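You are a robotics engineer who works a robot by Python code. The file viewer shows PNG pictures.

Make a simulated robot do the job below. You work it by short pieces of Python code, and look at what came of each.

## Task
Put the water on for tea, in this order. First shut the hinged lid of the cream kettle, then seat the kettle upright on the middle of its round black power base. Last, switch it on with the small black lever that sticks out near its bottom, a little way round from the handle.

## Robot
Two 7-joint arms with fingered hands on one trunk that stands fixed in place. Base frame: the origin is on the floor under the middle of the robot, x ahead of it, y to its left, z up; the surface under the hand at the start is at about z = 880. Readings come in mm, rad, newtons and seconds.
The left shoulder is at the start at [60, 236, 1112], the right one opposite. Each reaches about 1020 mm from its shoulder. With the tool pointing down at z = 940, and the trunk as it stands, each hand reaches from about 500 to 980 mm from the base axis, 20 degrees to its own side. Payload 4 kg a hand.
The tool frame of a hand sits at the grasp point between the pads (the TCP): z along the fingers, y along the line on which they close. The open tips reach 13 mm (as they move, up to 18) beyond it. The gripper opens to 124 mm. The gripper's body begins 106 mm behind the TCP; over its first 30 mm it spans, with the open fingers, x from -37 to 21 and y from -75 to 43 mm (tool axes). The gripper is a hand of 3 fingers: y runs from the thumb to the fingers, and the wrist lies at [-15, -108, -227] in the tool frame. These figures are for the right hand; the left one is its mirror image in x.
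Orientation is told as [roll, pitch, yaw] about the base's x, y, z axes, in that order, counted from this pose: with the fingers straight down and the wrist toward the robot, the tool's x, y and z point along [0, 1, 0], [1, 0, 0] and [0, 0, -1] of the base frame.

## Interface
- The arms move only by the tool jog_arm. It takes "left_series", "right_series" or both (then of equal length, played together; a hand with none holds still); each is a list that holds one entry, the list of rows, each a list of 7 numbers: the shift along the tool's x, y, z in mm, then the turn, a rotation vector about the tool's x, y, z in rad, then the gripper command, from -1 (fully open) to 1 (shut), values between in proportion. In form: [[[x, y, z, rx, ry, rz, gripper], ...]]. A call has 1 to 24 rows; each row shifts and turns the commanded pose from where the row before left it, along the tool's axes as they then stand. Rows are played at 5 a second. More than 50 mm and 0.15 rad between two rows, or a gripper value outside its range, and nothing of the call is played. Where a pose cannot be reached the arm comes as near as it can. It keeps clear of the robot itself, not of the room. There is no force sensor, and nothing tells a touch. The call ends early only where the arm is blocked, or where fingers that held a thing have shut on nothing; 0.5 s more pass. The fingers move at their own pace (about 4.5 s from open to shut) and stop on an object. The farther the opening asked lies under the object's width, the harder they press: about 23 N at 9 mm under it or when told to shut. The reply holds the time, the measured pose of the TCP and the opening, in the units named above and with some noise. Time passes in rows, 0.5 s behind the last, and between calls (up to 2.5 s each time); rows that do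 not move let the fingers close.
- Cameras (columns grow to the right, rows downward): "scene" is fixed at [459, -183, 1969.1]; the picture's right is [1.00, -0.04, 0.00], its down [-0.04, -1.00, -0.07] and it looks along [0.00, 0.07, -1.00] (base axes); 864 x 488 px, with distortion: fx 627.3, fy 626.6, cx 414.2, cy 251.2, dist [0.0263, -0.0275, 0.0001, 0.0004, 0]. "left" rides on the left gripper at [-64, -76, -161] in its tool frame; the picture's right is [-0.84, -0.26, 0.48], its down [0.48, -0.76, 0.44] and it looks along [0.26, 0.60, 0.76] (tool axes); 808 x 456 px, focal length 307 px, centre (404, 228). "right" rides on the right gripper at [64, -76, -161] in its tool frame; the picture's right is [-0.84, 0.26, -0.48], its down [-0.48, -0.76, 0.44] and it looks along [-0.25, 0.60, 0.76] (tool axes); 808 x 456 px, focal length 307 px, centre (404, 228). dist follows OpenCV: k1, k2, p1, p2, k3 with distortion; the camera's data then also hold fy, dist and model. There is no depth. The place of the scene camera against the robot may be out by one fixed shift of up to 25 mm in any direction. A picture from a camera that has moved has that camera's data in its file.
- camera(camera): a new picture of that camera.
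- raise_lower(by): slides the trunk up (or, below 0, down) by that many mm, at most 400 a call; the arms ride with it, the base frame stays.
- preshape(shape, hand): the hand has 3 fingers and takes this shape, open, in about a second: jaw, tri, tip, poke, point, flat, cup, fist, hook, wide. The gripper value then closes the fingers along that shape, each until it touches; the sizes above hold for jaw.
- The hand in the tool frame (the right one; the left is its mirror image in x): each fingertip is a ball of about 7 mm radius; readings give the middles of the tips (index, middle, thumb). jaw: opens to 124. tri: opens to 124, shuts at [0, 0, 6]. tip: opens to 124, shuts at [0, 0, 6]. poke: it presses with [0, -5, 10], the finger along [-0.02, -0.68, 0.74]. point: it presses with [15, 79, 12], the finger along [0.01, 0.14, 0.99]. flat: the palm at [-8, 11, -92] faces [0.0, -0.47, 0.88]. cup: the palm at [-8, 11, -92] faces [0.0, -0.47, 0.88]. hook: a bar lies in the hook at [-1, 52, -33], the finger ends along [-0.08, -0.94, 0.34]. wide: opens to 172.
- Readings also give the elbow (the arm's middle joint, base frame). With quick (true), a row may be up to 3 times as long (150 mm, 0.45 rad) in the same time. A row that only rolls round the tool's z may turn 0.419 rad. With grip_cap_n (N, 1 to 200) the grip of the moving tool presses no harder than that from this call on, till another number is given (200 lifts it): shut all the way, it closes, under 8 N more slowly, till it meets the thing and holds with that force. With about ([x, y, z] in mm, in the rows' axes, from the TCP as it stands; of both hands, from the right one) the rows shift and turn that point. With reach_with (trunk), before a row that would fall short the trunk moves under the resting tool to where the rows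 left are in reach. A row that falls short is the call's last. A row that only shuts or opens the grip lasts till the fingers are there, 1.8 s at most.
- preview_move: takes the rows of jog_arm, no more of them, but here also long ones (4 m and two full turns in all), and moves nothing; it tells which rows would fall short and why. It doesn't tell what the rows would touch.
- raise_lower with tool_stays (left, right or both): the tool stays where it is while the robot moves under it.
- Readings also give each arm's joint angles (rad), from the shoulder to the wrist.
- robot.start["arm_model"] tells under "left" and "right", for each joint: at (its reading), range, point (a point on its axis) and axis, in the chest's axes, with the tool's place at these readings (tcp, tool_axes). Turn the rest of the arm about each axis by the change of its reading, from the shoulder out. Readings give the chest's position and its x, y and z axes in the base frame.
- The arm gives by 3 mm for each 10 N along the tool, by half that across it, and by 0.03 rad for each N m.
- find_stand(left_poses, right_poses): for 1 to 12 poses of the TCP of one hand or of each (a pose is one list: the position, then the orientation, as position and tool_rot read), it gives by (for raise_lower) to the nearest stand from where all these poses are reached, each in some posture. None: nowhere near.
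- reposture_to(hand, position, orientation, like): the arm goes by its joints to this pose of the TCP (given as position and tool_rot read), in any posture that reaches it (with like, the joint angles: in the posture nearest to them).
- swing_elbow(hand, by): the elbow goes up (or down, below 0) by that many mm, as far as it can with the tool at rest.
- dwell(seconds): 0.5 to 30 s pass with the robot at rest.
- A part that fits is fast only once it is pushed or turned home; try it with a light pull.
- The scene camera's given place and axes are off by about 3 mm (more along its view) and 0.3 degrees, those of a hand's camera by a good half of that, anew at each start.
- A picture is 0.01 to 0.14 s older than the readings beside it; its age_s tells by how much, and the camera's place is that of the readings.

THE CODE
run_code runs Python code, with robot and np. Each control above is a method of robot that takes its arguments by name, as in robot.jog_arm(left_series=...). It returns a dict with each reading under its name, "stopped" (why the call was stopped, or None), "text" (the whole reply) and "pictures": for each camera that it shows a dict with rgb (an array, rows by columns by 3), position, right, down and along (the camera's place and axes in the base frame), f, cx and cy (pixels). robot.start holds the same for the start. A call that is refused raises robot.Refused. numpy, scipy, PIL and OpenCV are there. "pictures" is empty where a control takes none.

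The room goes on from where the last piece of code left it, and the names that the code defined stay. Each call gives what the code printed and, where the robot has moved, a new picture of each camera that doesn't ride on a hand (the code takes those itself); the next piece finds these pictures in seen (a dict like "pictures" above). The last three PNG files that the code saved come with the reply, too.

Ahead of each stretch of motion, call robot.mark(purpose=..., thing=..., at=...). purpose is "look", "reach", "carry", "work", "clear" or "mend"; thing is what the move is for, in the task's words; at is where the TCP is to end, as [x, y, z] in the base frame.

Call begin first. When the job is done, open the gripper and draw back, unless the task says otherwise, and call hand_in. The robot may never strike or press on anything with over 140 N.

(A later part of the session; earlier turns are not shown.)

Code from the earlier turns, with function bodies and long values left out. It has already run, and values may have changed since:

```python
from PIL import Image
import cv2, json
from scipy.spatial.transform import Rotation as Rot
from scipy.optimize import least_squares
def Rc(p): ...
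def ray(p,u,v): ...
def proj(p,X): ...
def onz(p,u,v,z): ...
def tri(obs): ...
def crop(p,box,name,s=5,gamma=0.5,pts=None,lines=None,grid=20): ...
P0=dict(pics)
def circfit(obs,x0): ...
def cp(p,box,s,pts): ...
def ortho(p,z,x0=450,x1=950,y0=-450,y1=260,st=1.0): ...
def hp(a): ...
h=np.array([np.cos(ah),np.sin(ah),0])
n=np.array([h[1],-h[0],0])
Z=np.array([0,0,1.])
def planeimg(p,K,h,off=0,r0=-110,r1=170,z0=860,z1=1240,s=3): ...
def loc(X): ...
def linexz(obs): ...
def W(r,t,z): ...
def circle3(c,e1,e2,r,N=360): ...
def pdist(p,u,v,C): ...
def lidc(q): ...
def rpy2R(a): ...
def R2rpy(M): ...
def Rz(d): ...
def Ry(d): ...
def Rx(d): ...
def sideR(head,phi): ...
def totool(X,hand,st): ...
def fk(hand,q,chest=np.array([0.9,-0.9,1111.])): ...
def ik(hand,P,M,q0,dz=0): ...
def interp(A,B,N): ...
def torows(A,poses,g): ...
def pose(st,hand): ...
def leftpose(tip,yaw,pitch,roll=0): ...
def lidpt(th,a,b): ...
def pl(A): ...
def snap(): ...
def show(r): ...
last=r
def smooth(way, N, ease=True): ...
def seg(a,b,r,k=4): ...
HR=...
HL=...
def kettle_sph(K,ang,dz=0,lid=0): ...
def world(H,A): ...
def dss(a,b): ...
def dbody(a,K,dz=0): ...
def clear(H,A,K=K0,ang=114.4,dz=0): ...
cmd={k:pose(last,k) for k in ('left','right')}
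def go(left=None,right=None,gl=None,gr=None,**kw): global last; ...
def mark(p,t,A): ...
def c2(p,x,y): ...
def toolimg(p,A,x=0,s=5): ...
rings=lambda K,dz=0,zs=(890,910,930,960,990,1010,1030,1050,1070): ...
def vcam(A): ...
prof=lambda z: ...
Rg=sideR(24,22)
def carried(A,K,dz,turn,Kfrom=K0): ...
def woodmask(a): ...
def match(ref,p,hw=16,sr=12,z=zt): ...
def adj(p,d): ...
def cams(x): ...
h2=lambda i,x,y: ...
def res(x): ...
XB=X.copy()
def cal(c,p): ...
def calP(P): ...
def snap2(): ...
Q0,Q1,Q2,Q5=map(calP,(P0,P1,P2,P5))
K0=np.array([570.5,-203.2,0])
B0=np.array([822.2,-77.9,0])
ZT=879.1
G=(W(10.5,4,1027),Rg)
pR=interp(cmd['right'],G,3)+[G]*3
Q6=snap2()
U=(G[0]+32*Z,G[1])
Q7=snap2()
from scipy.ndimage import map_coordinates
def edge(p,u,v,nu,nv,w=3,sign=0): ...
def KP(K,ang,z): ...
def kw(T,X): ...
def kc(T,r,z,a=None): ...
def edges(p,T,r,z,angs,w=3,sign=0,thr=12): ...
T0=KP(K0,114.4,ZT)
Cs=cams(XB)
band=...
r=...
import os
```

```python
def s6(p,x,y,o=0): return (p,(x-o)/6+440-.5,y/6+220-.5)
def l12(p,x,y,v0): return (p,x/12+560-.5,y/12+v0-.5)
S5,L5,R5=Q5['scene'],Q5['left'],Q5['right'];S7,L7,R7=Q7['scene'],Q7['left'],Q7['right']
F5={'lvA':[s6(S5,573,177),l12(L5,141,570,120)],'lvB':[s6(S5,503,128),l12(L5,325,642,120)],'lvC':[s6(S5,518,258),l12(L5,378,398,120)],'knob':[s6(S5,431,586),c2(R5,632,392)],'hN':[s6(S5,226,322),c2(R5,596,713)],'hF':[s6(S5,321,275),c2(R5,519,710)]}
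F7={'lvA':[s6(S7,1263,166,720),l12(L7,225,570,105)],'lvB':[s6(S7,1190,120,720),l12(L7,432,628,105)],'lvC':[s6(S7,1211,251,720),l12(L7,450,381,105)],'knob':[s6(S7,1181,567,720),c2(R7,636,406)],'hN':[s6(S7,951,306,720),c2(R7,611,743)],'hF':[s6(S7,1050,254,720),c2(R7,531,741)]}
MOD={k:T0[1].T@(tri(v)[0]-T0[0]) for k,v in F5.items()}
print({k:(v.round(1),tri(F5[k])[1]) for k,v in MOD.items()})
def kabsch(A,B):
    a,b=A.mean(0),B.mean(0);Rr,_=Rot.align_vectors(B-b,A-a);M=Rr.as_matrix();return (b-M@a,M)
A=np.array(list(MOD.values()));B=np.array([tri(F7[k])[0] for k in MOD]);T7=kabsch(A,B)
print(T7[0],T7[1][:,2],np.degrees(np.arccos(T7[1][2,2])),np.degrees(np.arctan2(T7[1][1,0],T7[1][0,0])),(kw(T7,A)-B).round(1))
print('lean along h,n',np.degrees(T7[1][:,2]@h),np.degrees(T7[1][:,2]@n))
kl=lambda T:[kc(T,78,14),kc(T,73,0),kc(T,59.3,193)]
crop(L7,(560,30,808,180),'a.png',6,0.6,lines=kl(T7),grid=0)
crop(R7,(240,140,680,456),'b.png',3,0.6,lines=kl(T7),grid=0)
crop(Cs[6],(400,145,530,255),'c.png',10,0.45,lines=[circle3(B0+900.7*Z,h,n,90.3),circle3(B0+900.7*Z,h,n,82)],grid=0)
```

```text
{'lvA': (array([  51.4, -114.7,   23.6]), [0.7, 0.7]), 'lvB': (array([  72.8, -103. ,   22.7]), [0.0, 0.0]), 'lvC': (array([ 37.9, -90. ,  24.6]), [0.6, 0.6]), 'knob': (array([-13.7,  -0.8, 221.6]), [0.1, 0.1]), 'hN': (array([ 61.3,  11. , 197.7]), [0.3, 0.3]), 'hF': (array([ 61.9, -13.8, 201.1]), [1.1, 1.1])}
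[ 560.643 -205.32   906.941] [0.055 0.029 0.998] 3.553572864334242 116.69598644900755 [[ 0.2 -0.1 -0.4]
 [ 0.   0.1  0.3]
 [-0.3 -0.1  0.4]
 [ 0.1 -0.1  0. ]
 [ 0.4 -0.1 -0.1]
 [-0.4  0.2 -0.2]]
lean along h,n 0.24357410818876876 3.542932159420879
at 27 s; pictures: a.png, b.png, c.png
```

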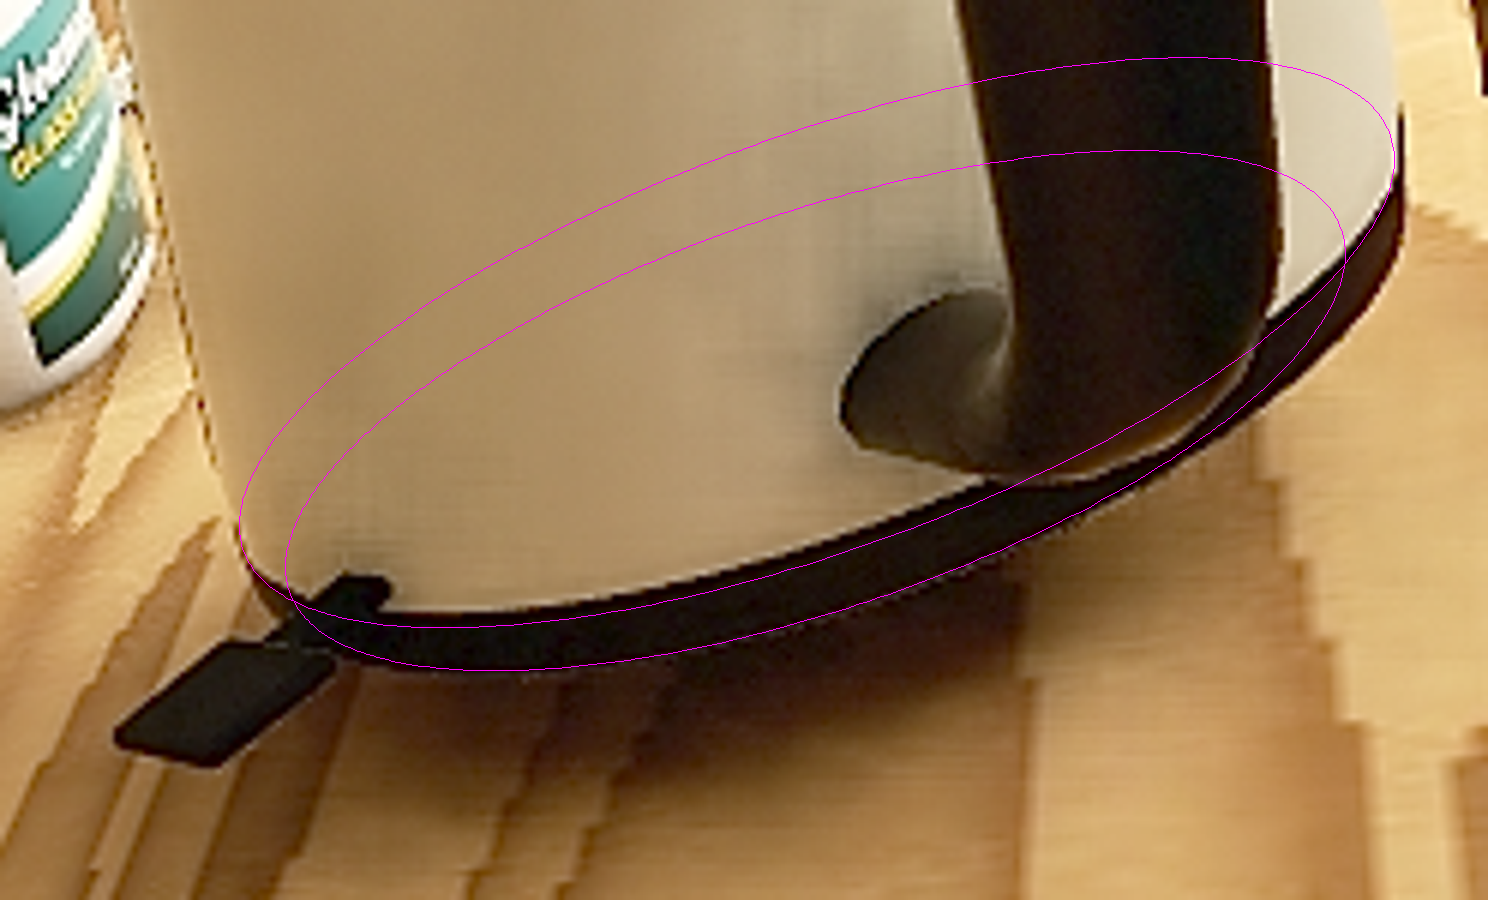

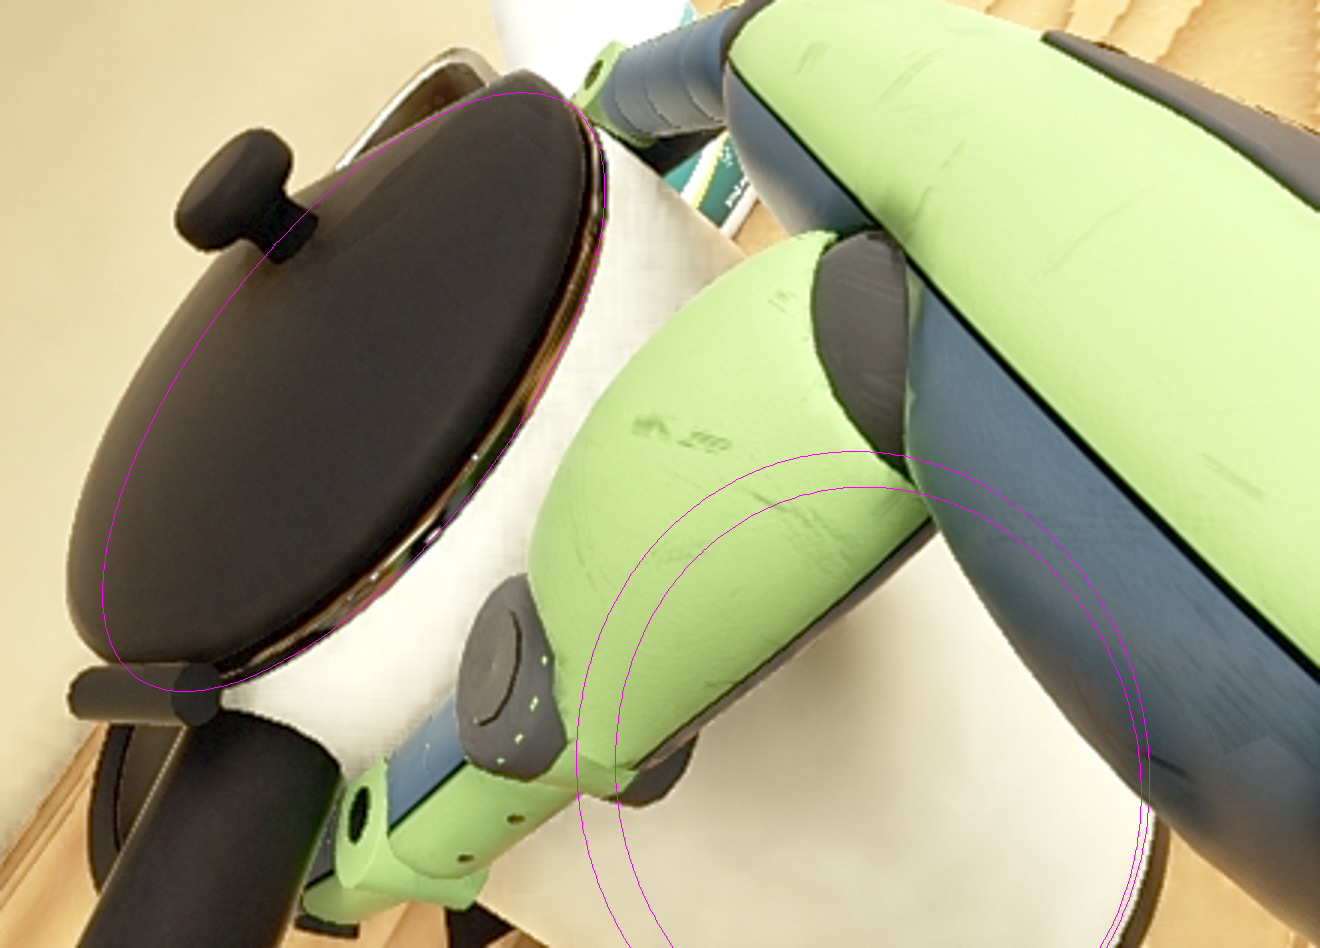

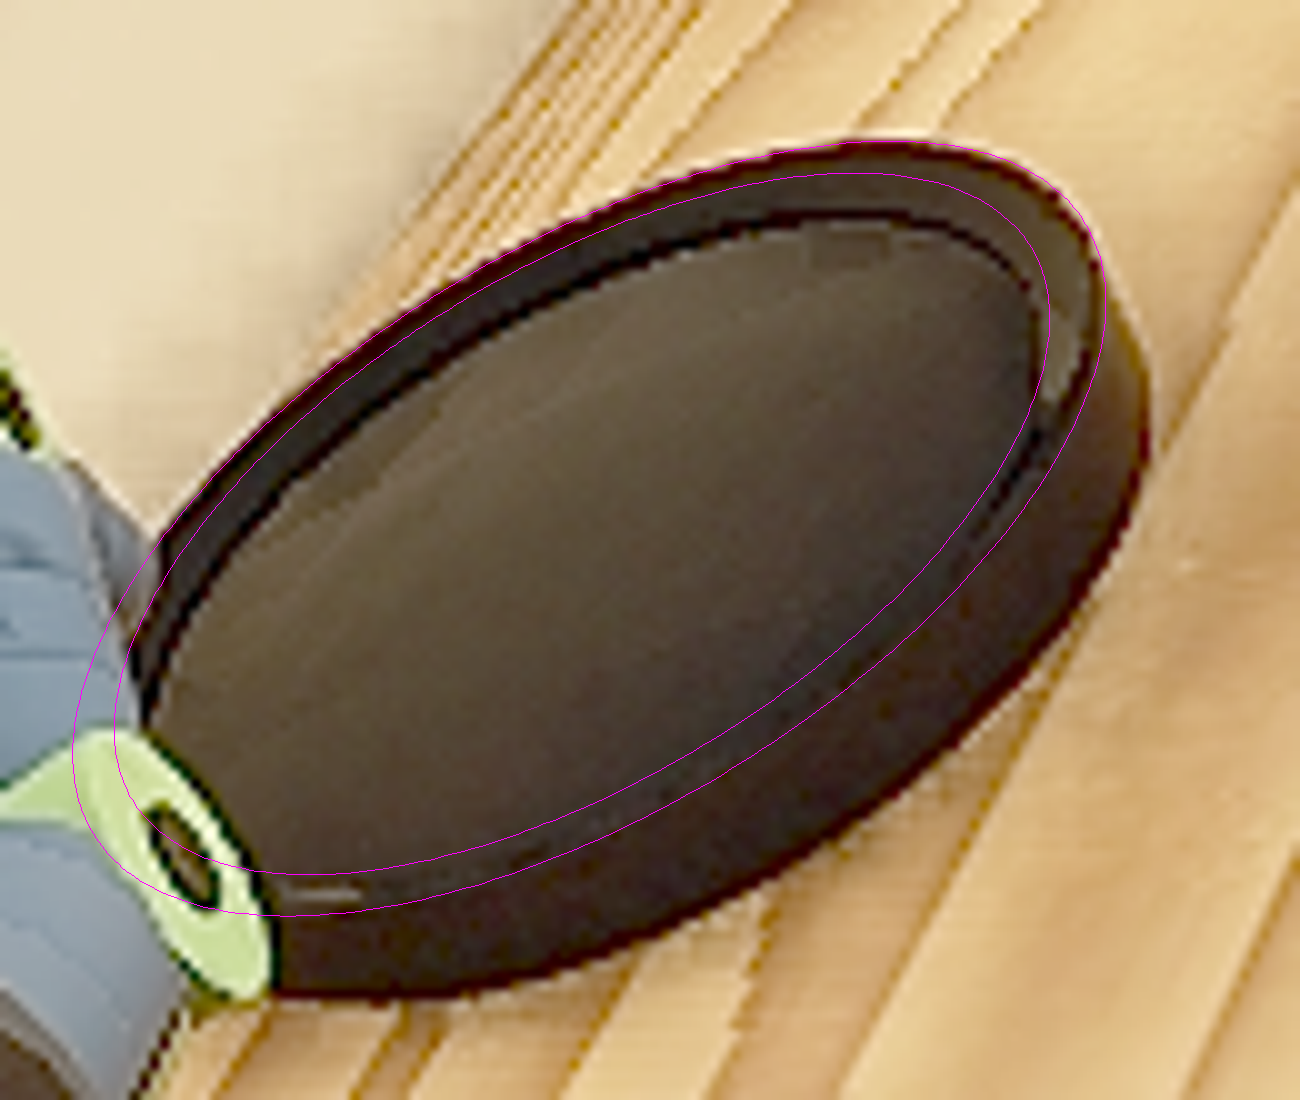

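```python
def mul(A,B): return (A[0]+A[1]@B[0],A[1]@B[1])
def inv(A): return (-A[1].T@A[0],A[1].T)
KH=mul(inv(T7),pose(last,'right'))   # hand in kettle frame
hov=mul(KP(B0,142,915),KH)
mid1=mul((np.array([600,-186,926.]),Rz(121)@Rot.from_rotvec([np.radians(2),0,0]).as_matrix()),KH)
mid2=mul(KP(np.array([775,-101,0]),138,928),KH)
pR=smooth([cmd['right'],mid1,mid2,hov],24)
for tip,yaw,pit in [((790,115,1010),-48,-14),((790,115,1010),-44,-18),((800,110,1000),-45,-18)]:
    A=leftpose(tip,yaw,pit);v=vcam(A);print(tip,yaw,v['position'].round(),proj(v,[B0+900*Z,B0+1090*Z,B0+[88,0,900],[838,32,919]]).round().tolist())
Lw2=leftpose((790,115,1010),-44,-18);pL=smooth([cmd['left'],Lw2],24)
for a,b in list(zip(pL,pR))[::2]:
    T=mul(b,inv(KH));ang=np.degrees(np.arctan2(T[1][1,0],T[1][0,0]));print(T[0].round(),T[1][:,2].round(3),clear(HL,a,T[0],ang,T[0][2]-888),round(dss(world(HL,a),world(HR,b))),(world(HR,b)[:,0]+HR[:,3]).max().round())
print(robot.preview_move(left_series=[torows(cmd['left'],pL,-1)],right_series=[torows(cmd['right'],pR,1)])['text'])
```

```text
(790, 115, 1010) -48 [ 627.  223. 1134.] [[501.0, 144.0], [430.0, -15.0], [446.0, 151.0], [450.0, 198.0]]
(790, 115, 1010) -44 [ 614.  217. 1120.] [[516.0, 151.0], [447.0, -10.0], [461.0, 157.0], [459.0, 203.0]]
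(800, 110, 1000) -45 [ 626.  215. 1110.] [[517.0, 146.0], [444.0, -23.0], [460.0, 154.0], [458.0, 200.0]]
[ 565. -203.  909.] [0.052 0.026 0.998] [256, 245, 354, 148] 252 612.0
[ 578. -197.  917.] [0.042 0.023 0.999] [247, 239, 346, 147] 248 625.0
[ 596. -188.  926.] [0.031 0.019 0.999] [234, 230, 336, 144] 241 644.0
[ 619. -177.  927.] [0.024 0.015 1.   ] [220, 218, 323, 141] 231 669.0
[ 646. -164.  927.] [0.017 0.012 1.   ] [204, 205, 308, 137] 219 698.0
[ 676. -149.  927.] [0.01  0.008 1.   ] [186, 189, 292, 133] 205 730.0
[ 706. -134.  928.] [0.005 0.004 1.   ] [169, 173, 277, 130] 191 763.0
[ 736. -120.  928.] [0.002 0.002 1.   ] [154, 158, 264, 126] 178 795.0
[ 763. -107.  928.] [0. 0. 1.] [140, 144, 254, 122] 166 825.0
[786. -95. 927.] [-0. -0.  1.] [130, 133, 245, 119] 156 850.0
[805. -86. 921.] [-0. -0.  1.] [123, 123, 238, 116] 146 870.0
[818. -80. 916.] [-0. -0.  1.] [118, 117, 234, 115] 139 884.0
every row is in reach
left fingertips at the last pose, as now bent (base frame): [[789.0, 116.0, 1010.0], [728.0, 210.0, 1054.0], [759.0, 139.0, 1036.0]]
right fingertips at the last pose, as now bent (base frame): [[877.0, -113.0, 1075.0], [875.0, -120.0, 1059.0], [771.0, -26.0, 1068.0]]
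at 27 s; pictures: scene
```

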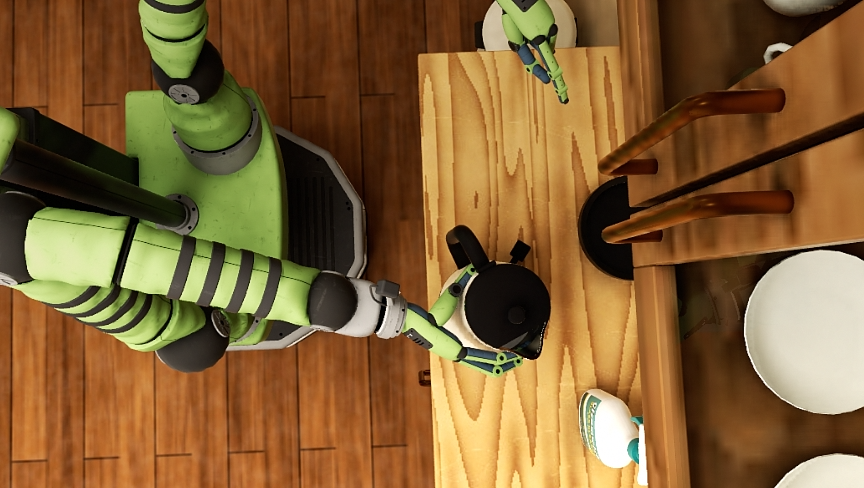

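```python
mark('carry','cream kettle',mul(KP(B0,142,895),KH))
r=go(pL,pR)
Q8=snap2();T8=mul(pose(last,'right'),inv(KH))
bl=[circle3(B0+902*Z,h,n,88),circle3(B0+ZT*Z,h,n,90)]
crop(Q8['left'],(380,0,680,260),'a.png',5,0.6,lines=kl(T8)+bl,grid=20,pts=kw(T8,np.array(list(MOD.values()))))
crop(Q8['right'],(240,140,680,456),'b.png',3,0.6,lines=kl(T8)+bl,grid=0)
crop(Q8['scene'],(540,140,680,300),'c.png',7,0.6,lines=kl(T8)+bl,grid=0)
```

```text
left err [-0.7  2.3  0. ] [-0.009  0.     0.005]
right err [-0.1 -2.7  1. ] [ 0.003  0.    -0.001]
None {'time': 32.2, 'left_position': [745.2, 180.7, 990.7], 'left_tool_rot': [-0.007, -0.32, -0.761], 'left_width': 0.0, 'left_fingertips': [[-15.0, 77.9, 5.1], [9.9, -11.7, -71.0], [-20.0, 50.0, -30.6]], 'left_joint angles': [-0.068, 0.421, -0.021, 1.381, 0.513, 0.712, -1.121], 'left_elbow': [256.5, 342.7, 1211.1], 'right_position': [818.9, -72.5, 1069.3], 'right_tool_rot': [1.25, 0.005, -0.71], 'right_width': 119.5, 'right_fingertips': [[7.0, 72.3, 3.8], [-10.1, 76.1, 3.2], [-1.4, -63.0, 3.4]], 'right_joint angles': [2.234, -0.592, 2.225, 1.611, -0.726, -0.209, 2.169], 'right_elbow': [235.1, -179.6, 1238.1], 'chest position': [3.0, 0.5, 881.2]}
at 32 s; pictures: scene, a.png, b.png, c.png
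```

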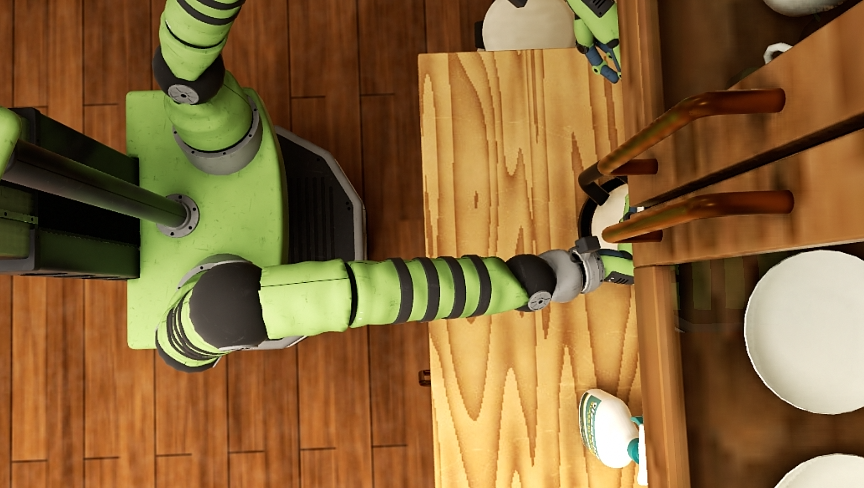

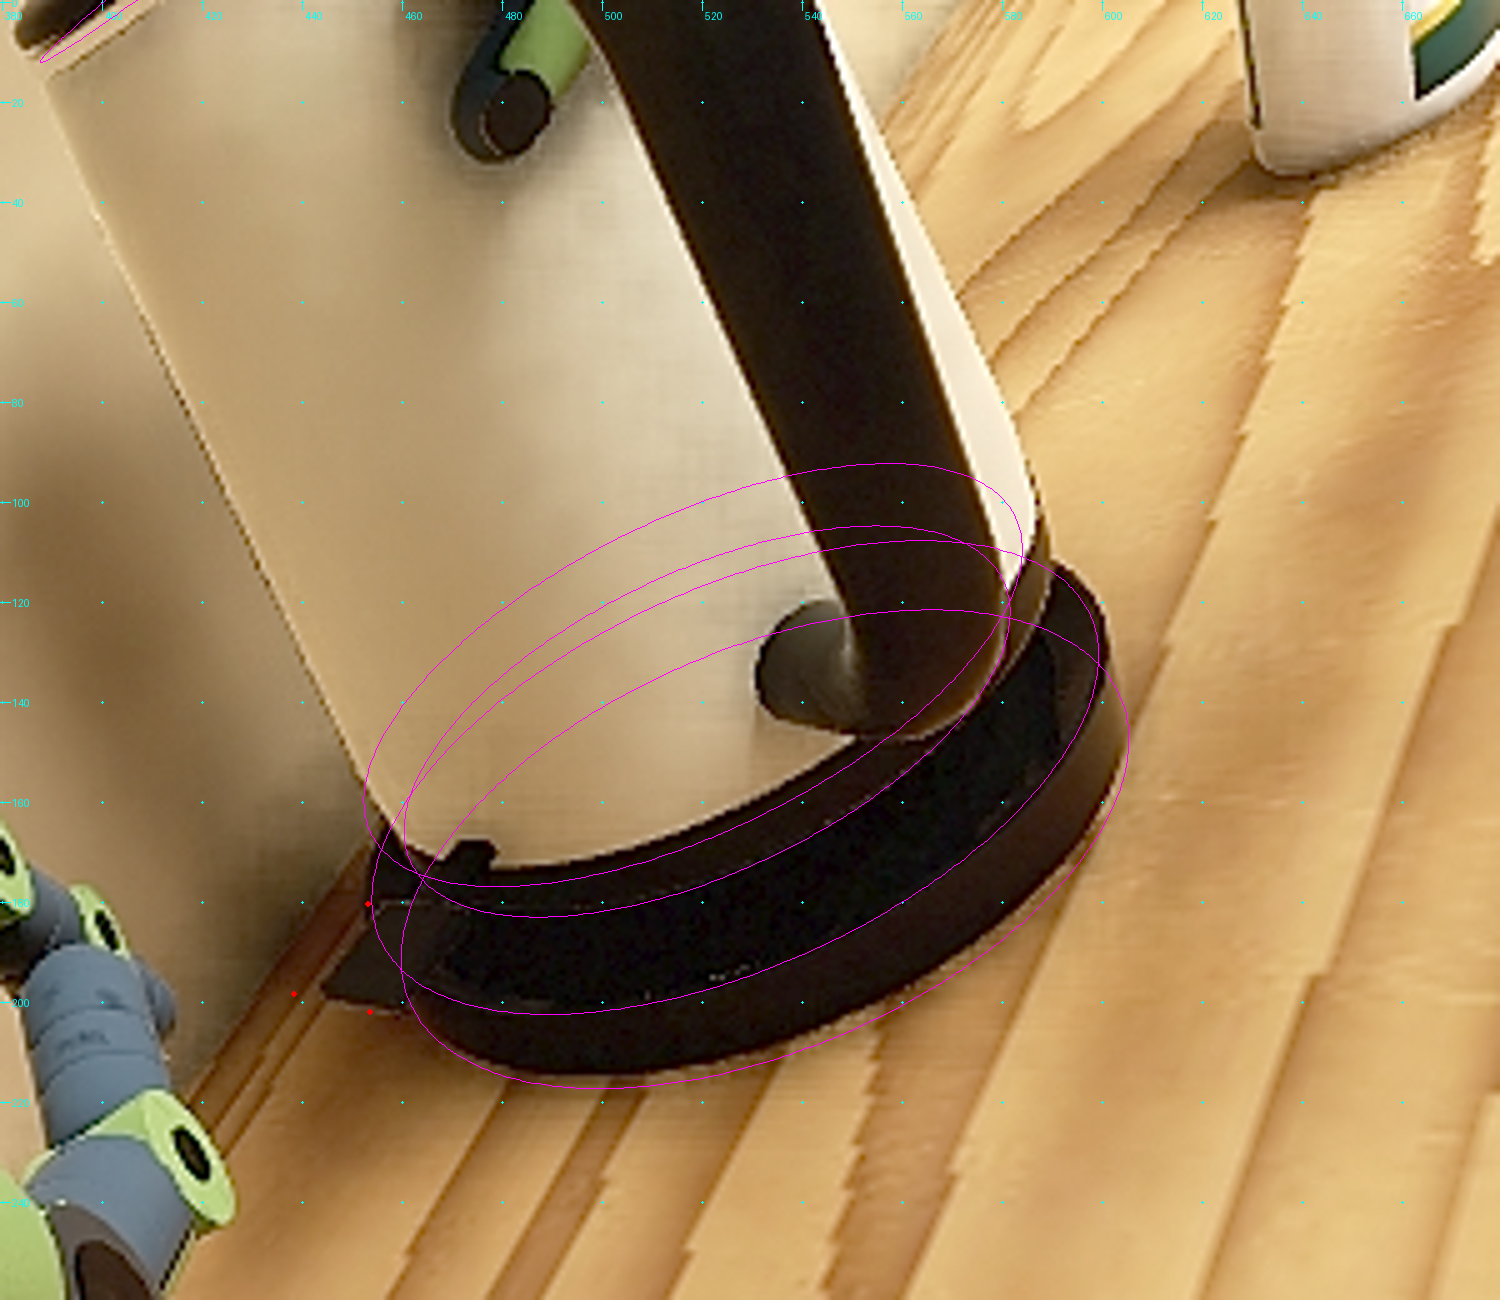

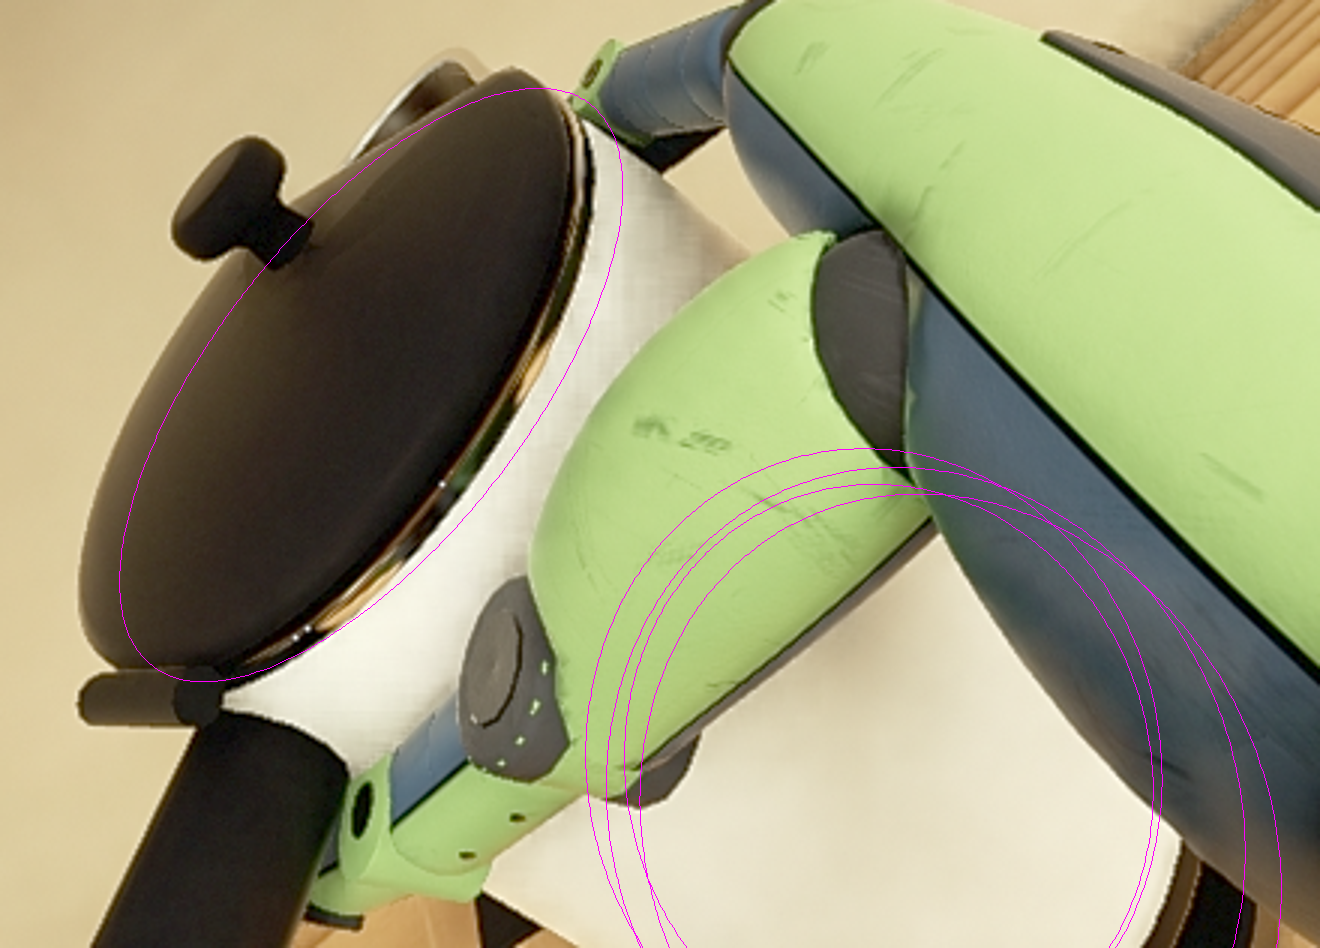

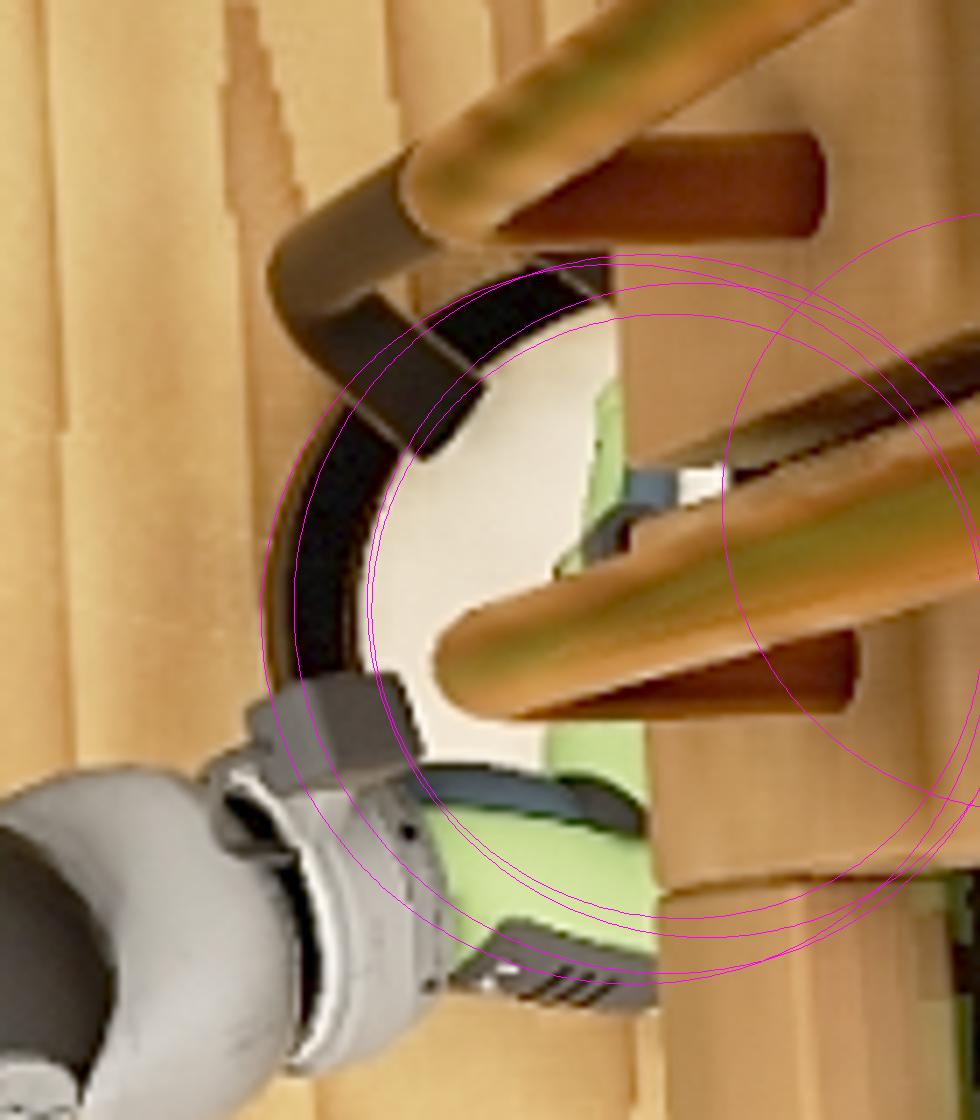

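```python
P9=snap();Q9=calP(P9)
def handfromcam(c,p):
    ref=P0[c];A=(np.array(ref['position']),Rc(ref).T);return mul((np.array(p['position']),Rc(p).T),mul(inv(A),pose(robot.start,c)))
H9=handfromcam('right',P9['right']);print(H9[0],cmd['right'][0],Rot.from_matrix(H9[1]@cmd['right'][1].T).as_rotvec())
def reloc(p):
    ob=[]
    for ref in (Cs[-1],Cs[0],Cs[2]): ob+=[(onz(ref,*a,ZT),b) for a,b in match(ref,p,z=ZT)]
    Xs=np.array([o[0] for o in ob]);U=np.array([o[1] for o in ob])
    f=lambda d:np.r_[(proj(adj(p,d),Xs)-U).ravel(),d[:3]/1.5,d[3:]/.004]
    r=least_squares(f,np.zeros(6),loss='soft_l1',x_scale=[1,1,1,.002,.002,.002]);print('reloc',len(ob),r.x,np.median(abs(r.fun)));return adj(p,r.x)
L9=reloc(Q9['left']);R9=Q9['right'];S9=Q9['scene']
# base: bottom outline on the counter and far top outline
TB=KP(B0,0,ZT)
def basefit(cl):
    ob1=[];ob2=[]
    for p in cl:
        a=np.degrees(np.arctan2(*(p['position']-B0)[1::-1]))
        ob1+=edges(p,TB,89.5,0,a+np.arange(-40,66,7),3);ob2+=edges(p,TB,88.5,22,a+180+np.arange(-60,30,7),3)
    return ob1,ob2
ob1,ob2=basefit([Cs[0],Cs[2],Cs[6]]);ob1+=edges(Cs[-1],TB,89.5,0,range(125,245,6),3);ob2+=edges(Cs[1],TB,88.5,22,range(-40,80,7),3);ob1+=edges(Cs[1],TB,89.5,0,range(225,270,7),3)
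ob9=edges(L9,TB,89.5,0,range(85,190,6),4)
r=least_squares(lambda q:[pdist(*o,circle3([q[0],q[1],ZT],h,n,q[2])) for o in ob9+ob1]+[pdist(*o,circle3([q[0],q[1],q[4]],h,n,q[3])) for o in ob2],[822,-78,89,88,902],loss='soft_l1');print('base',r.x,r.fun.round(1));bq=r.x
crop(L9,(425,150,505,220),'a.png',12,0.4,grid=10)
```

```text
[ 818.325  -71.531 1069.022] [ 819.016  -69.767 1068.343] [ 0.002 -0.001  0.   ]
reloc 76 [-0.2    1.991 -0.426  0.001  0.001  0.001] 0.11087230719526531
base [821.948 -78.18   88.896  90.377 901.142] [ 0.4 -0.2 -0.4  0.2 -0.4 -0.4 -0.1 -0.5 -0.5 -0.7 -0.6 -0.7 -0.4 -0.6  3.2 -0.4 -0.1  0.2  0.2  0.3  0.4  0.4 -0.1 -0.1  0.9 -0.   0.   0.1 -0.1
 -0.1  0.1  0.1  0.1  0.3  0.4  0.4  0.1 -0.2 -0.1 -0.1  1.4 -0.1 -0.2  0.2 -0.2 -0.2 -0.2 -0.   0.2  0.3  0.3 -0.  -0.2 -0.4 -0.2 -0.6 -0.6 -0.7
 -0.5 -0.8 -0.5  1.3 -0.4 -0.1 -0.  -0.3  0.4  0.4 -0.5  0.6  0.5  0.4  0.2  0.2  0.9 -0.1  0.3  0.3  0.2  0.2  0.1  0.1  0.   0.2  0.2  0.3  2.9
 -0.3 -0.3 -0.4 -0.3 -0.2  0.1 -0.2 -0.2 -0.1  0.1 -0.3 -0.2  0.3  0.1  0.1  0.2  0.2  0.4  0.5 -0.5 -0.4 -0.1 -0.1 -0.6 -0.5 -0.2 -0.2 -0.  -0.
 -0.   0.   0.  -0.2 -0.  -0.1 -0.2 -0.1 -0.1  0.  -0.1  0.   0.2  0.1  0.3  0.2 -0.1  0.1 -0.2 -0.   0.   0.   0.2  0.3  0.1  0.2  0.2  0.3  0.5
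  0.4 -0.   0.1  0.2  0.2]
at 32 s; pictures: a.png
```

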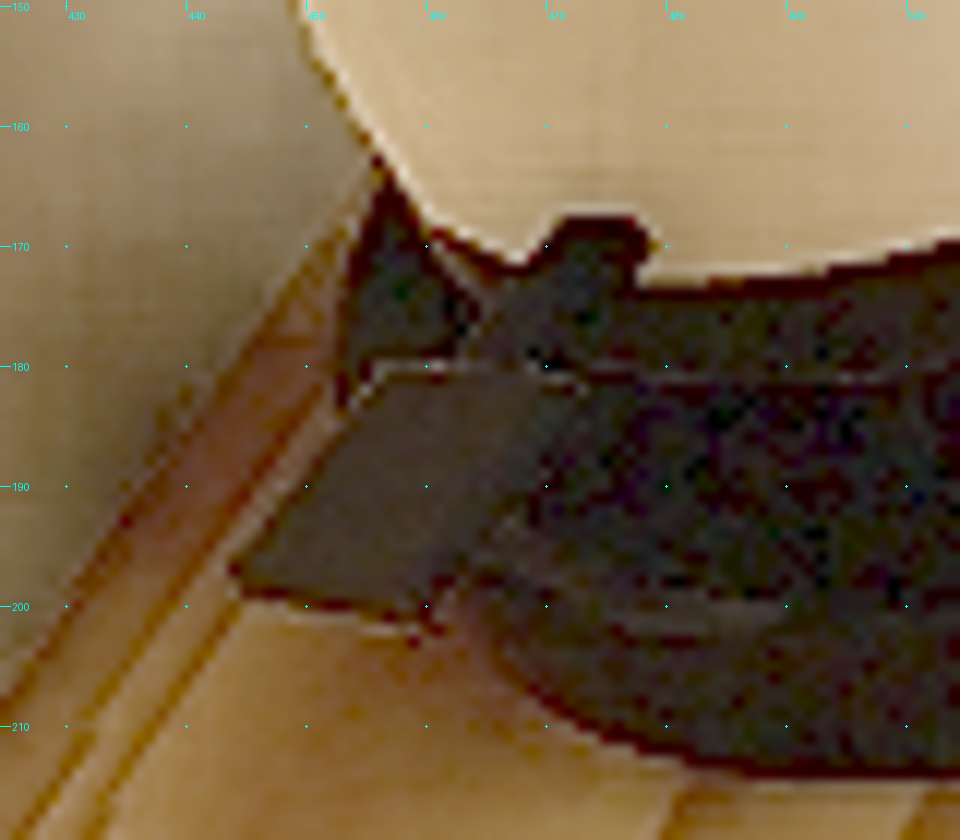

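```python
B0=np.array([bq[0],bq[1],0])
F5b={k:[(Cs[6] if o[0] is L5 else Cs[8] if o[0] is R5 else o[0],o[1],o[2]) for o in v] for k,v in F5.items()}
bandS=edges(Cs[-1],T0,78,15,range(20,140,8),2,-1)
r=least_squares(lambda q:[pdist(*o,circle3([q[0],q[1],q[2]],h,n,q[3])) for o in band+bandS],[570,-203,894,78],loss='soft_l1');print(r.x,r.fun.round(1))
T0=KP(np.array([r.x[0],r.x[1],0]),114.4,ZT);BZ,BR=r.x[2]-ZT,r.x[3]
MOD={k:T0[1].T@(tri(v)[0]-T0[0]) for k,v in F5b.items()};print(MOD)
rim5=edges(Cs[8],T0,59.3,193,range(20,110,6),3,1)+edges(Cs[3],T0,59.3,193,range(40,130,6),3,1)+edges(S5,T0,59.3,193,range(30,130,8),2,1)
r=least_squares(lambda q:[pdist(*o,kc(T0,q[0],q[1])) for o in rim5],[59.3,193],loss='soft_l1');print(r.x,r.fun.round(1));RR,RZ=r.x
def fitk(Ti,pts,be,re):
    mk=lambda q:(Ti[0]+q[:3],Rot.from_rotvec(q[3:]).as_matrix()@Ti[1])
    def f(q):
        T=mk(q);o=[]
        for k,(p,u,v) in pts:o+=list(proj(p,kw(T,MOD[k]))[0]-[u,v])
        cb,cr=kc(T,BR,BZ),kc(T,RR,RZ)
        return o+[pdist(*e,cb) for e in be]+[pdist(*e,cr) for e in re]
    r=least_squares(f,np.zeros(6),loss='soft_l1',x_scale=[1,1,1,.01,.01,.01]);T=mk(r.x)
    print('kettle',T[0],'off',(T[0]-B0)[:2],'axis',T[1][:,2],'lean',np.degrees(np.arccos(T[1][2,2])).round(2),'head',np.degrees(np.arctan2(T[1][1,0],T[1][0,0])).round(1));print(r.fun.round(1));return T
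r3=lambda p,x,y:(p,x/3+240-.5,y/3+140-.5)
pts=[('lvA',(L9,443.3,197.3)),('lvB',(L9,460,201.7)),('lvC',(L9,456,180.3)),('knob',r3(R9,229,199)),('hN',r3(R9,198,698)),('hF',r3(R9,88,698))]
T9=fitk(T8,pts,edges(S9,T8,BR,BZ,list(range(-30,-10,4))+list(range(12,45,4)),3,-1),[])
be=edges(S9,T9,BR,BZ,list(range(-34,-10,4))+list(range(12,45,4)),2,-1)+edges(L9,T9,BR,BZ,list(range(-50,-5,4))+[45,50],4,-1)+edges(R9,T9,BR,BZ,range(56,80,5),4,-1)
T9=fitk(T9,pts,be,edges(R9,T9,RR,RZ,range(20,110,6),3,1))
kl=lambda T:[kc(T,BR,BZ),kc(T,77,0),kc(T,RR,RZ)];bl=[circle3(B0+902*Z,h,n,88),circle3(B0+ZT*Z,h,n,89)]
crop(L9,(380,0,680,260),'a.png',5,0.6,lines=kl(T9)+bl,grid=0,pts=kw(T9,np.array(list(MOD.values()))))
```

```text
[ 569.559 -203.26   893.661   77.816] [-0.   6.1  2.1 -0.5 -0.6 -0.9 -0.1  0.4  0.5  2.1  1.8  1.6  1.6  1.5  1.6  1.1 -0.3 -0.6 -0.5 -0.5 -0.6 -1.1 -0.4 -0.7 -0.5 -0.4 -0.3 -0.2 -0.1
 -0.5 -0.4 -0.5 -0.6 -0.5 -0.5 -0.7 -0.5 -0.4 -0.4 -0.5 -0.5 -0.9 -0.5 -0.2 -0.2 -0.1 -0.3  0.2 -0.2 -0.1 -0.2 -0.1 -0.1 -0.2 -0.2 -0.2  0.   0.2
  0.4]
{'lvA': array([  51.049, -115.896,   22.408]), 'lvB': array([  72.446, -104.107,   21.523]), 'lvC': array([ 37.571, -91.078,  23.498]), 'knob': array([-14.128,  -1.756, 220.938]), 'hN': array([ 60.957,  10.03 , 197.074]), 'hF': array([ 61.577, -14.81 , 200.476])}
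[ 57.777 191.511] [-1.3 -1.1 -1.  -0.7 -0.3 -0.3 -0.5 -0.4 -0.4 -0.5 -0.6 -0.9  0.4  1.6  0.6 -0.5  0.4  0.4  0.7  0.9  1.   1.3  1.1  1.2  0.8  0.7  1.5  0.6  0.6
  0.2 -0.3 -0.4 -0.2  0.1 -0.4  0.  -0.3 -0.3 -0.4 -0.5 -0.8 -0.8 -0.8]
kettle [818.924 -85.061 917.271] off [-3.024 -6.882] axis [0.015 0.038 0.999] lean 2.35 head 142.1
[-0.   0.8 -1.3 -0.3  1.3 -0.8 -0.4  0.1  0.1 -0.   0.2 -0.  -0.4 -0.1  0.2  0.2  0.2  0.2  0.1  0.2  0.1 -0.1  0.3 -0.4 -0.3  0.1]
kettle [818.631 -85.384 917.962] off [-3.317 -7.204] axis [0.012 0.037 0.999] lean 2.23 head 142.3
[ 0.2  0.1 -0.9 -1.   1.5 -1.5 -0.7 -1.1  0.2 -0.1 -0.2  0.1 -0.6 -0.1  0.   0.1  0.1  0.1  0.2  0.  -0.1  0.3 -0.3 -0.3  0.2  0.  -0.1  0.2 -0.1
  0.2  0.1  0.2  0.3  0.5  0.4  0.5  0.7  0.7  0.6  0.5 -0.7 -0.5 -0.4  3.9 -0.8 -0.6 -0.8  2.5  0.1  0.2  0.3  0.3 -0.   0.4  0.3  0.1 -0.3 -0.3
 -1.1]
at 32 s; pictures: a.png
```

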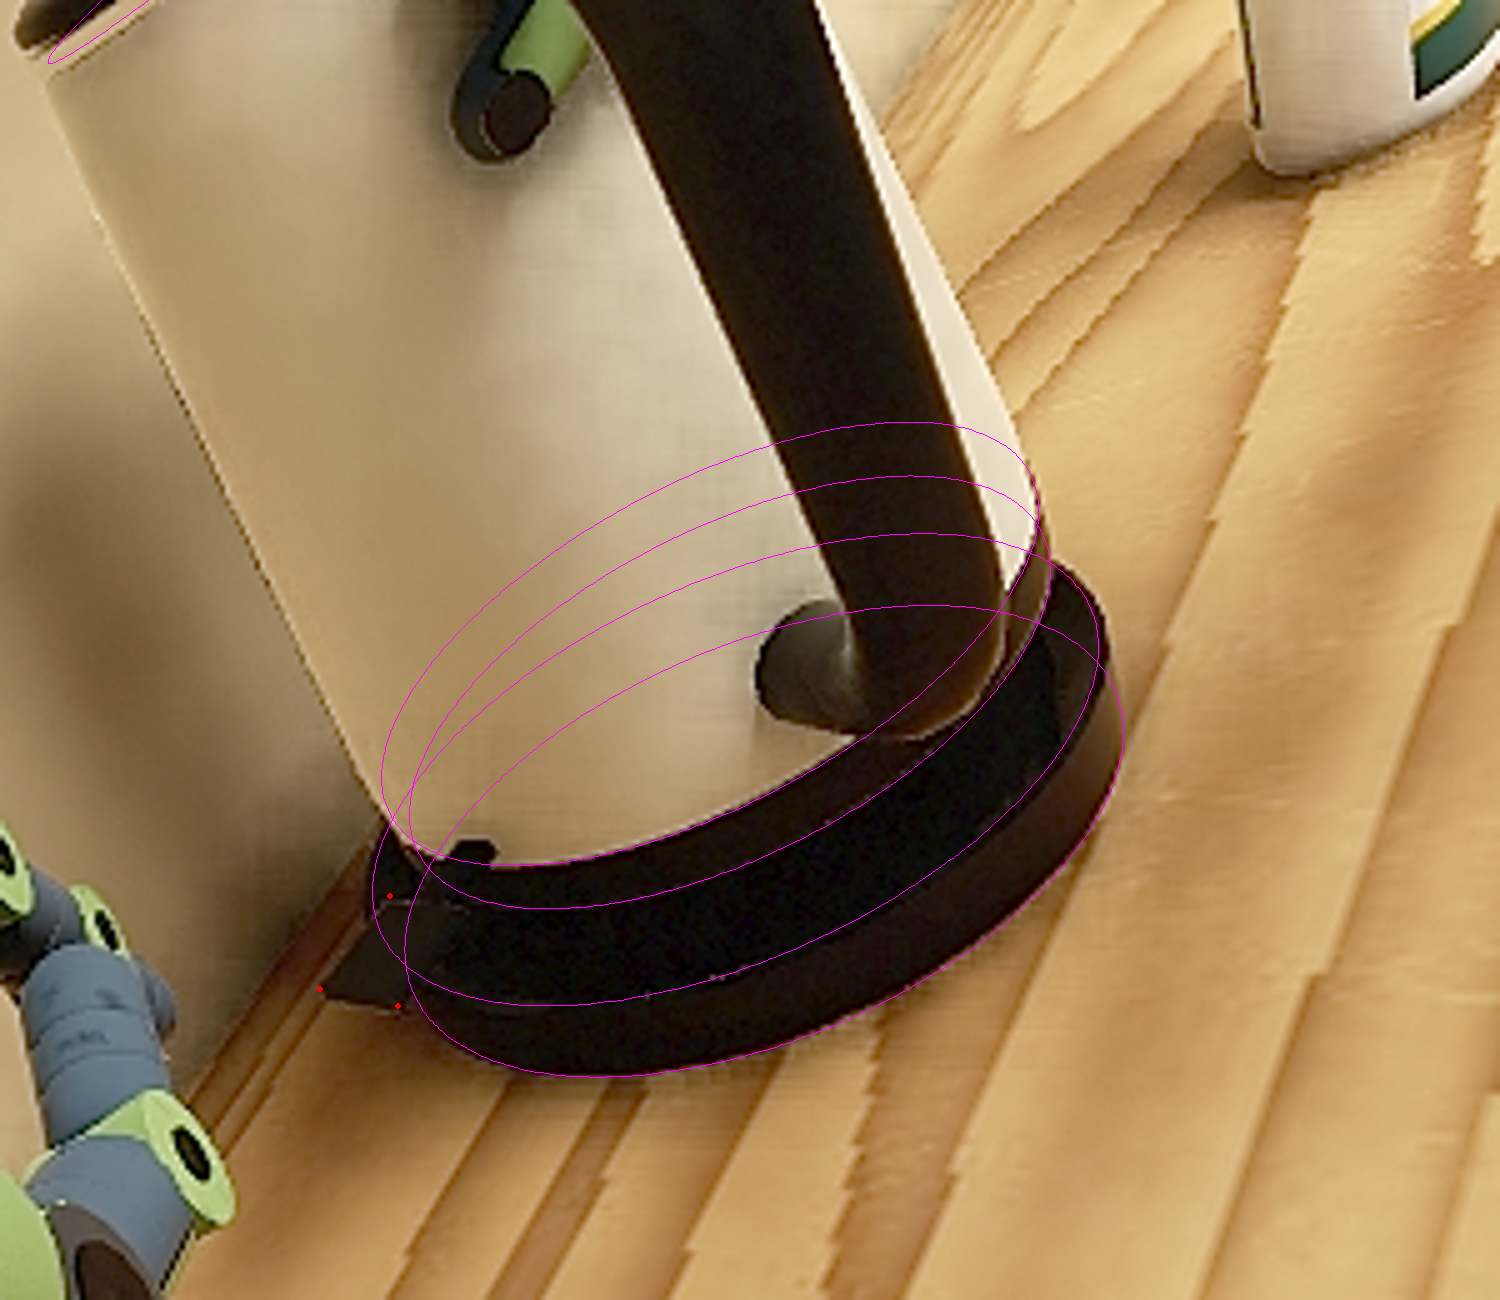

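```python
ax=np.cross(T9[1][:,2],Z);dR=Rot.from_rotvec(ax).as_matrix()
C1=(cmd['right'][0]+[2.4,4.2,-16],dR@cmd['right'][1])
Cm=(cmd['right'][0]+[2.0,3.6,-7],Rot.from_rotvec(.8*ax).as_matrix()@cmd['right'][1])
mark('carry','cream kettle',(C1[0]-9*Z,C1[1]))
r=go(right=smooth([cmd['right'],Cm,C1],7))
P10=snap();Q10=calP(P10);H10=handfromcam('right',P10['right']);print(H10[0]-cmd['right'][0])
def track(pa,pb,u,v,du=0,dv=0,hw=9,sr=10):
    a=cv2.getRectSubPix(pa['rgb'],(2*hw+1,2*hw+1),(u,v));b=cv2.getRectSubPix(pb['rgb'],(2*(hw+sr)+1,)*2,(u+du,v+dv))
    s=cv2.matchTemplate(b,a,cv2.TM_CCOEFF_NORMED);s2=cv2.resize(s,None,fx=8,fy=8,interpolation=cv2.INTER_CUBIC);j,i=np.unravel_index(s2.argmax(),s2.shape)
    return (pb,u+du+(i+.5)/8-.5-sr,v+dv+(j+.5)/8-.5-sr)
def kfit(Q,Ti,prev):
    Lq=reloc(Q['left']);Rq=Q['right'];Sq=Q['scene']
    pp=[(k,track(o[0],Rq,o[1],o[2],hw=24 if k=='knob' else 11)) for k,o in prev if k in('knob','hN','hF')]
    T=Ti
    for w in (5,3):
        be=edges(Sq,T,BR,BZ,list(range(-34,-10,4))+list(range(12,45,4)),w-1,-1)+edges(Lq,T,BR,BZ,list(range(-50,-5,4)),w+1,-1)+edges(Rq,T,BR,BZ,range(56,72,5),w+1,-1)
        T=fitk(T,pp,be,edges(Rq,T,RR,RZ,range(20,110,6),3,1) if w==3 else [])
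    crop(Lq,(380,0,680,260),'a.png',5,0.6,lines=kl(T)+bl,grid=0,pts=kw(T,np.array(list(MOD.values()))))
    crop(Sq,(540,140,680,300),'c.png',7,0.6,lines=kl(T)+bl,grid=0)
    return T,pp
T10,pts10=kfit(Q10,(B0+902*Z,Rot.from_rotvec(.5*ax).as_matrix()@T9[1]),pts)
```

```text
right err [-1.1 -0.   1. ] [-0.005  0.004  0.001]
None {'time': 34.3, 'left_position': [745.6, 181.2, 990.2], 'left_tool_rot': [-0.002, -0.313, -0.766], 'left_width': 0.0, 'left_fingertips': [[-15.0, 77.9, 5.1], [9.9, -11.7, -71.0], [-20.0, 50.0, -30.6]], 'left_joint angles': [-0.075, 0.422, -0.026, 1.375, 0.503, 0.714, -1.114], 'left_elbow': [256.6, 341.3, 1212.6], 'right_position': [820.3, -65.6, 1053.3], 'right_tool_rot': [1.278, 0.017, -0.708], 'right_width': 119.1, 'right_fingertips': [[7.0, 72.3, 3.8], [-10.1, 76.1, 3.2], [-1.7, -63.2, 3.9]], 'right_joint angles': [2.155, -0.703, 2.056, 1.637, -0.771, -0.337, 2.363], 'right_elbow': [237.7, -139.9, 1225.6], 'chest position': [3.0, 0.5, 880.7]}
[-0.931 -1.394 -0.207]
reloc 76 [-0.93   3.096 -0.063  0.    -0.    -0.001] 0.11047940431019754
kettle [820.165 -80.105 900.285] off [-1.784 -1.925] axis [0.016 0.032 0.999] lean 2.04 head 142.8
[-0.5 -1.6  0.1 -0.  -0.2  0.1 -0.4 -0.2 -0.   0.3  0.2 -0.1 -0.2 -0.2 -0.1 -0.2 -0.  -0.4 -0.3 -0.4  0.   0.2  0.1 -0.2  0.   0.1  0.2  0.2  0.2
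  0.3  0.4  0.5  0.6  0.4]
kettle [819.116 -81.444 900.212] off [-2.832 -3.264] axis [0.023 0.041 0.999] lean 2.68 head 143.0
[-1.  -0.8 -0.2 -0.1  0.1  0.4 -0.7 -0.6 -0.2 -0.1 -0.2 -0.  -0.1  0.1  0.3 -0.   0.1  0.2  0.1  0.4 -0.  -0.4 -0.   0.   0.1  0.3  0.3  0.3  0.3
  0.5  0.5  0.6 -0.8 -0.6  4.2 -0.8 -0.4 -0.4 -0.6  0.1  0.4  0.5  0.4  0.3  0.6  0.4  0.2 -0.2 -0.1 -1.1]
at 34 s; pictures: scene, a.png, c.png
```

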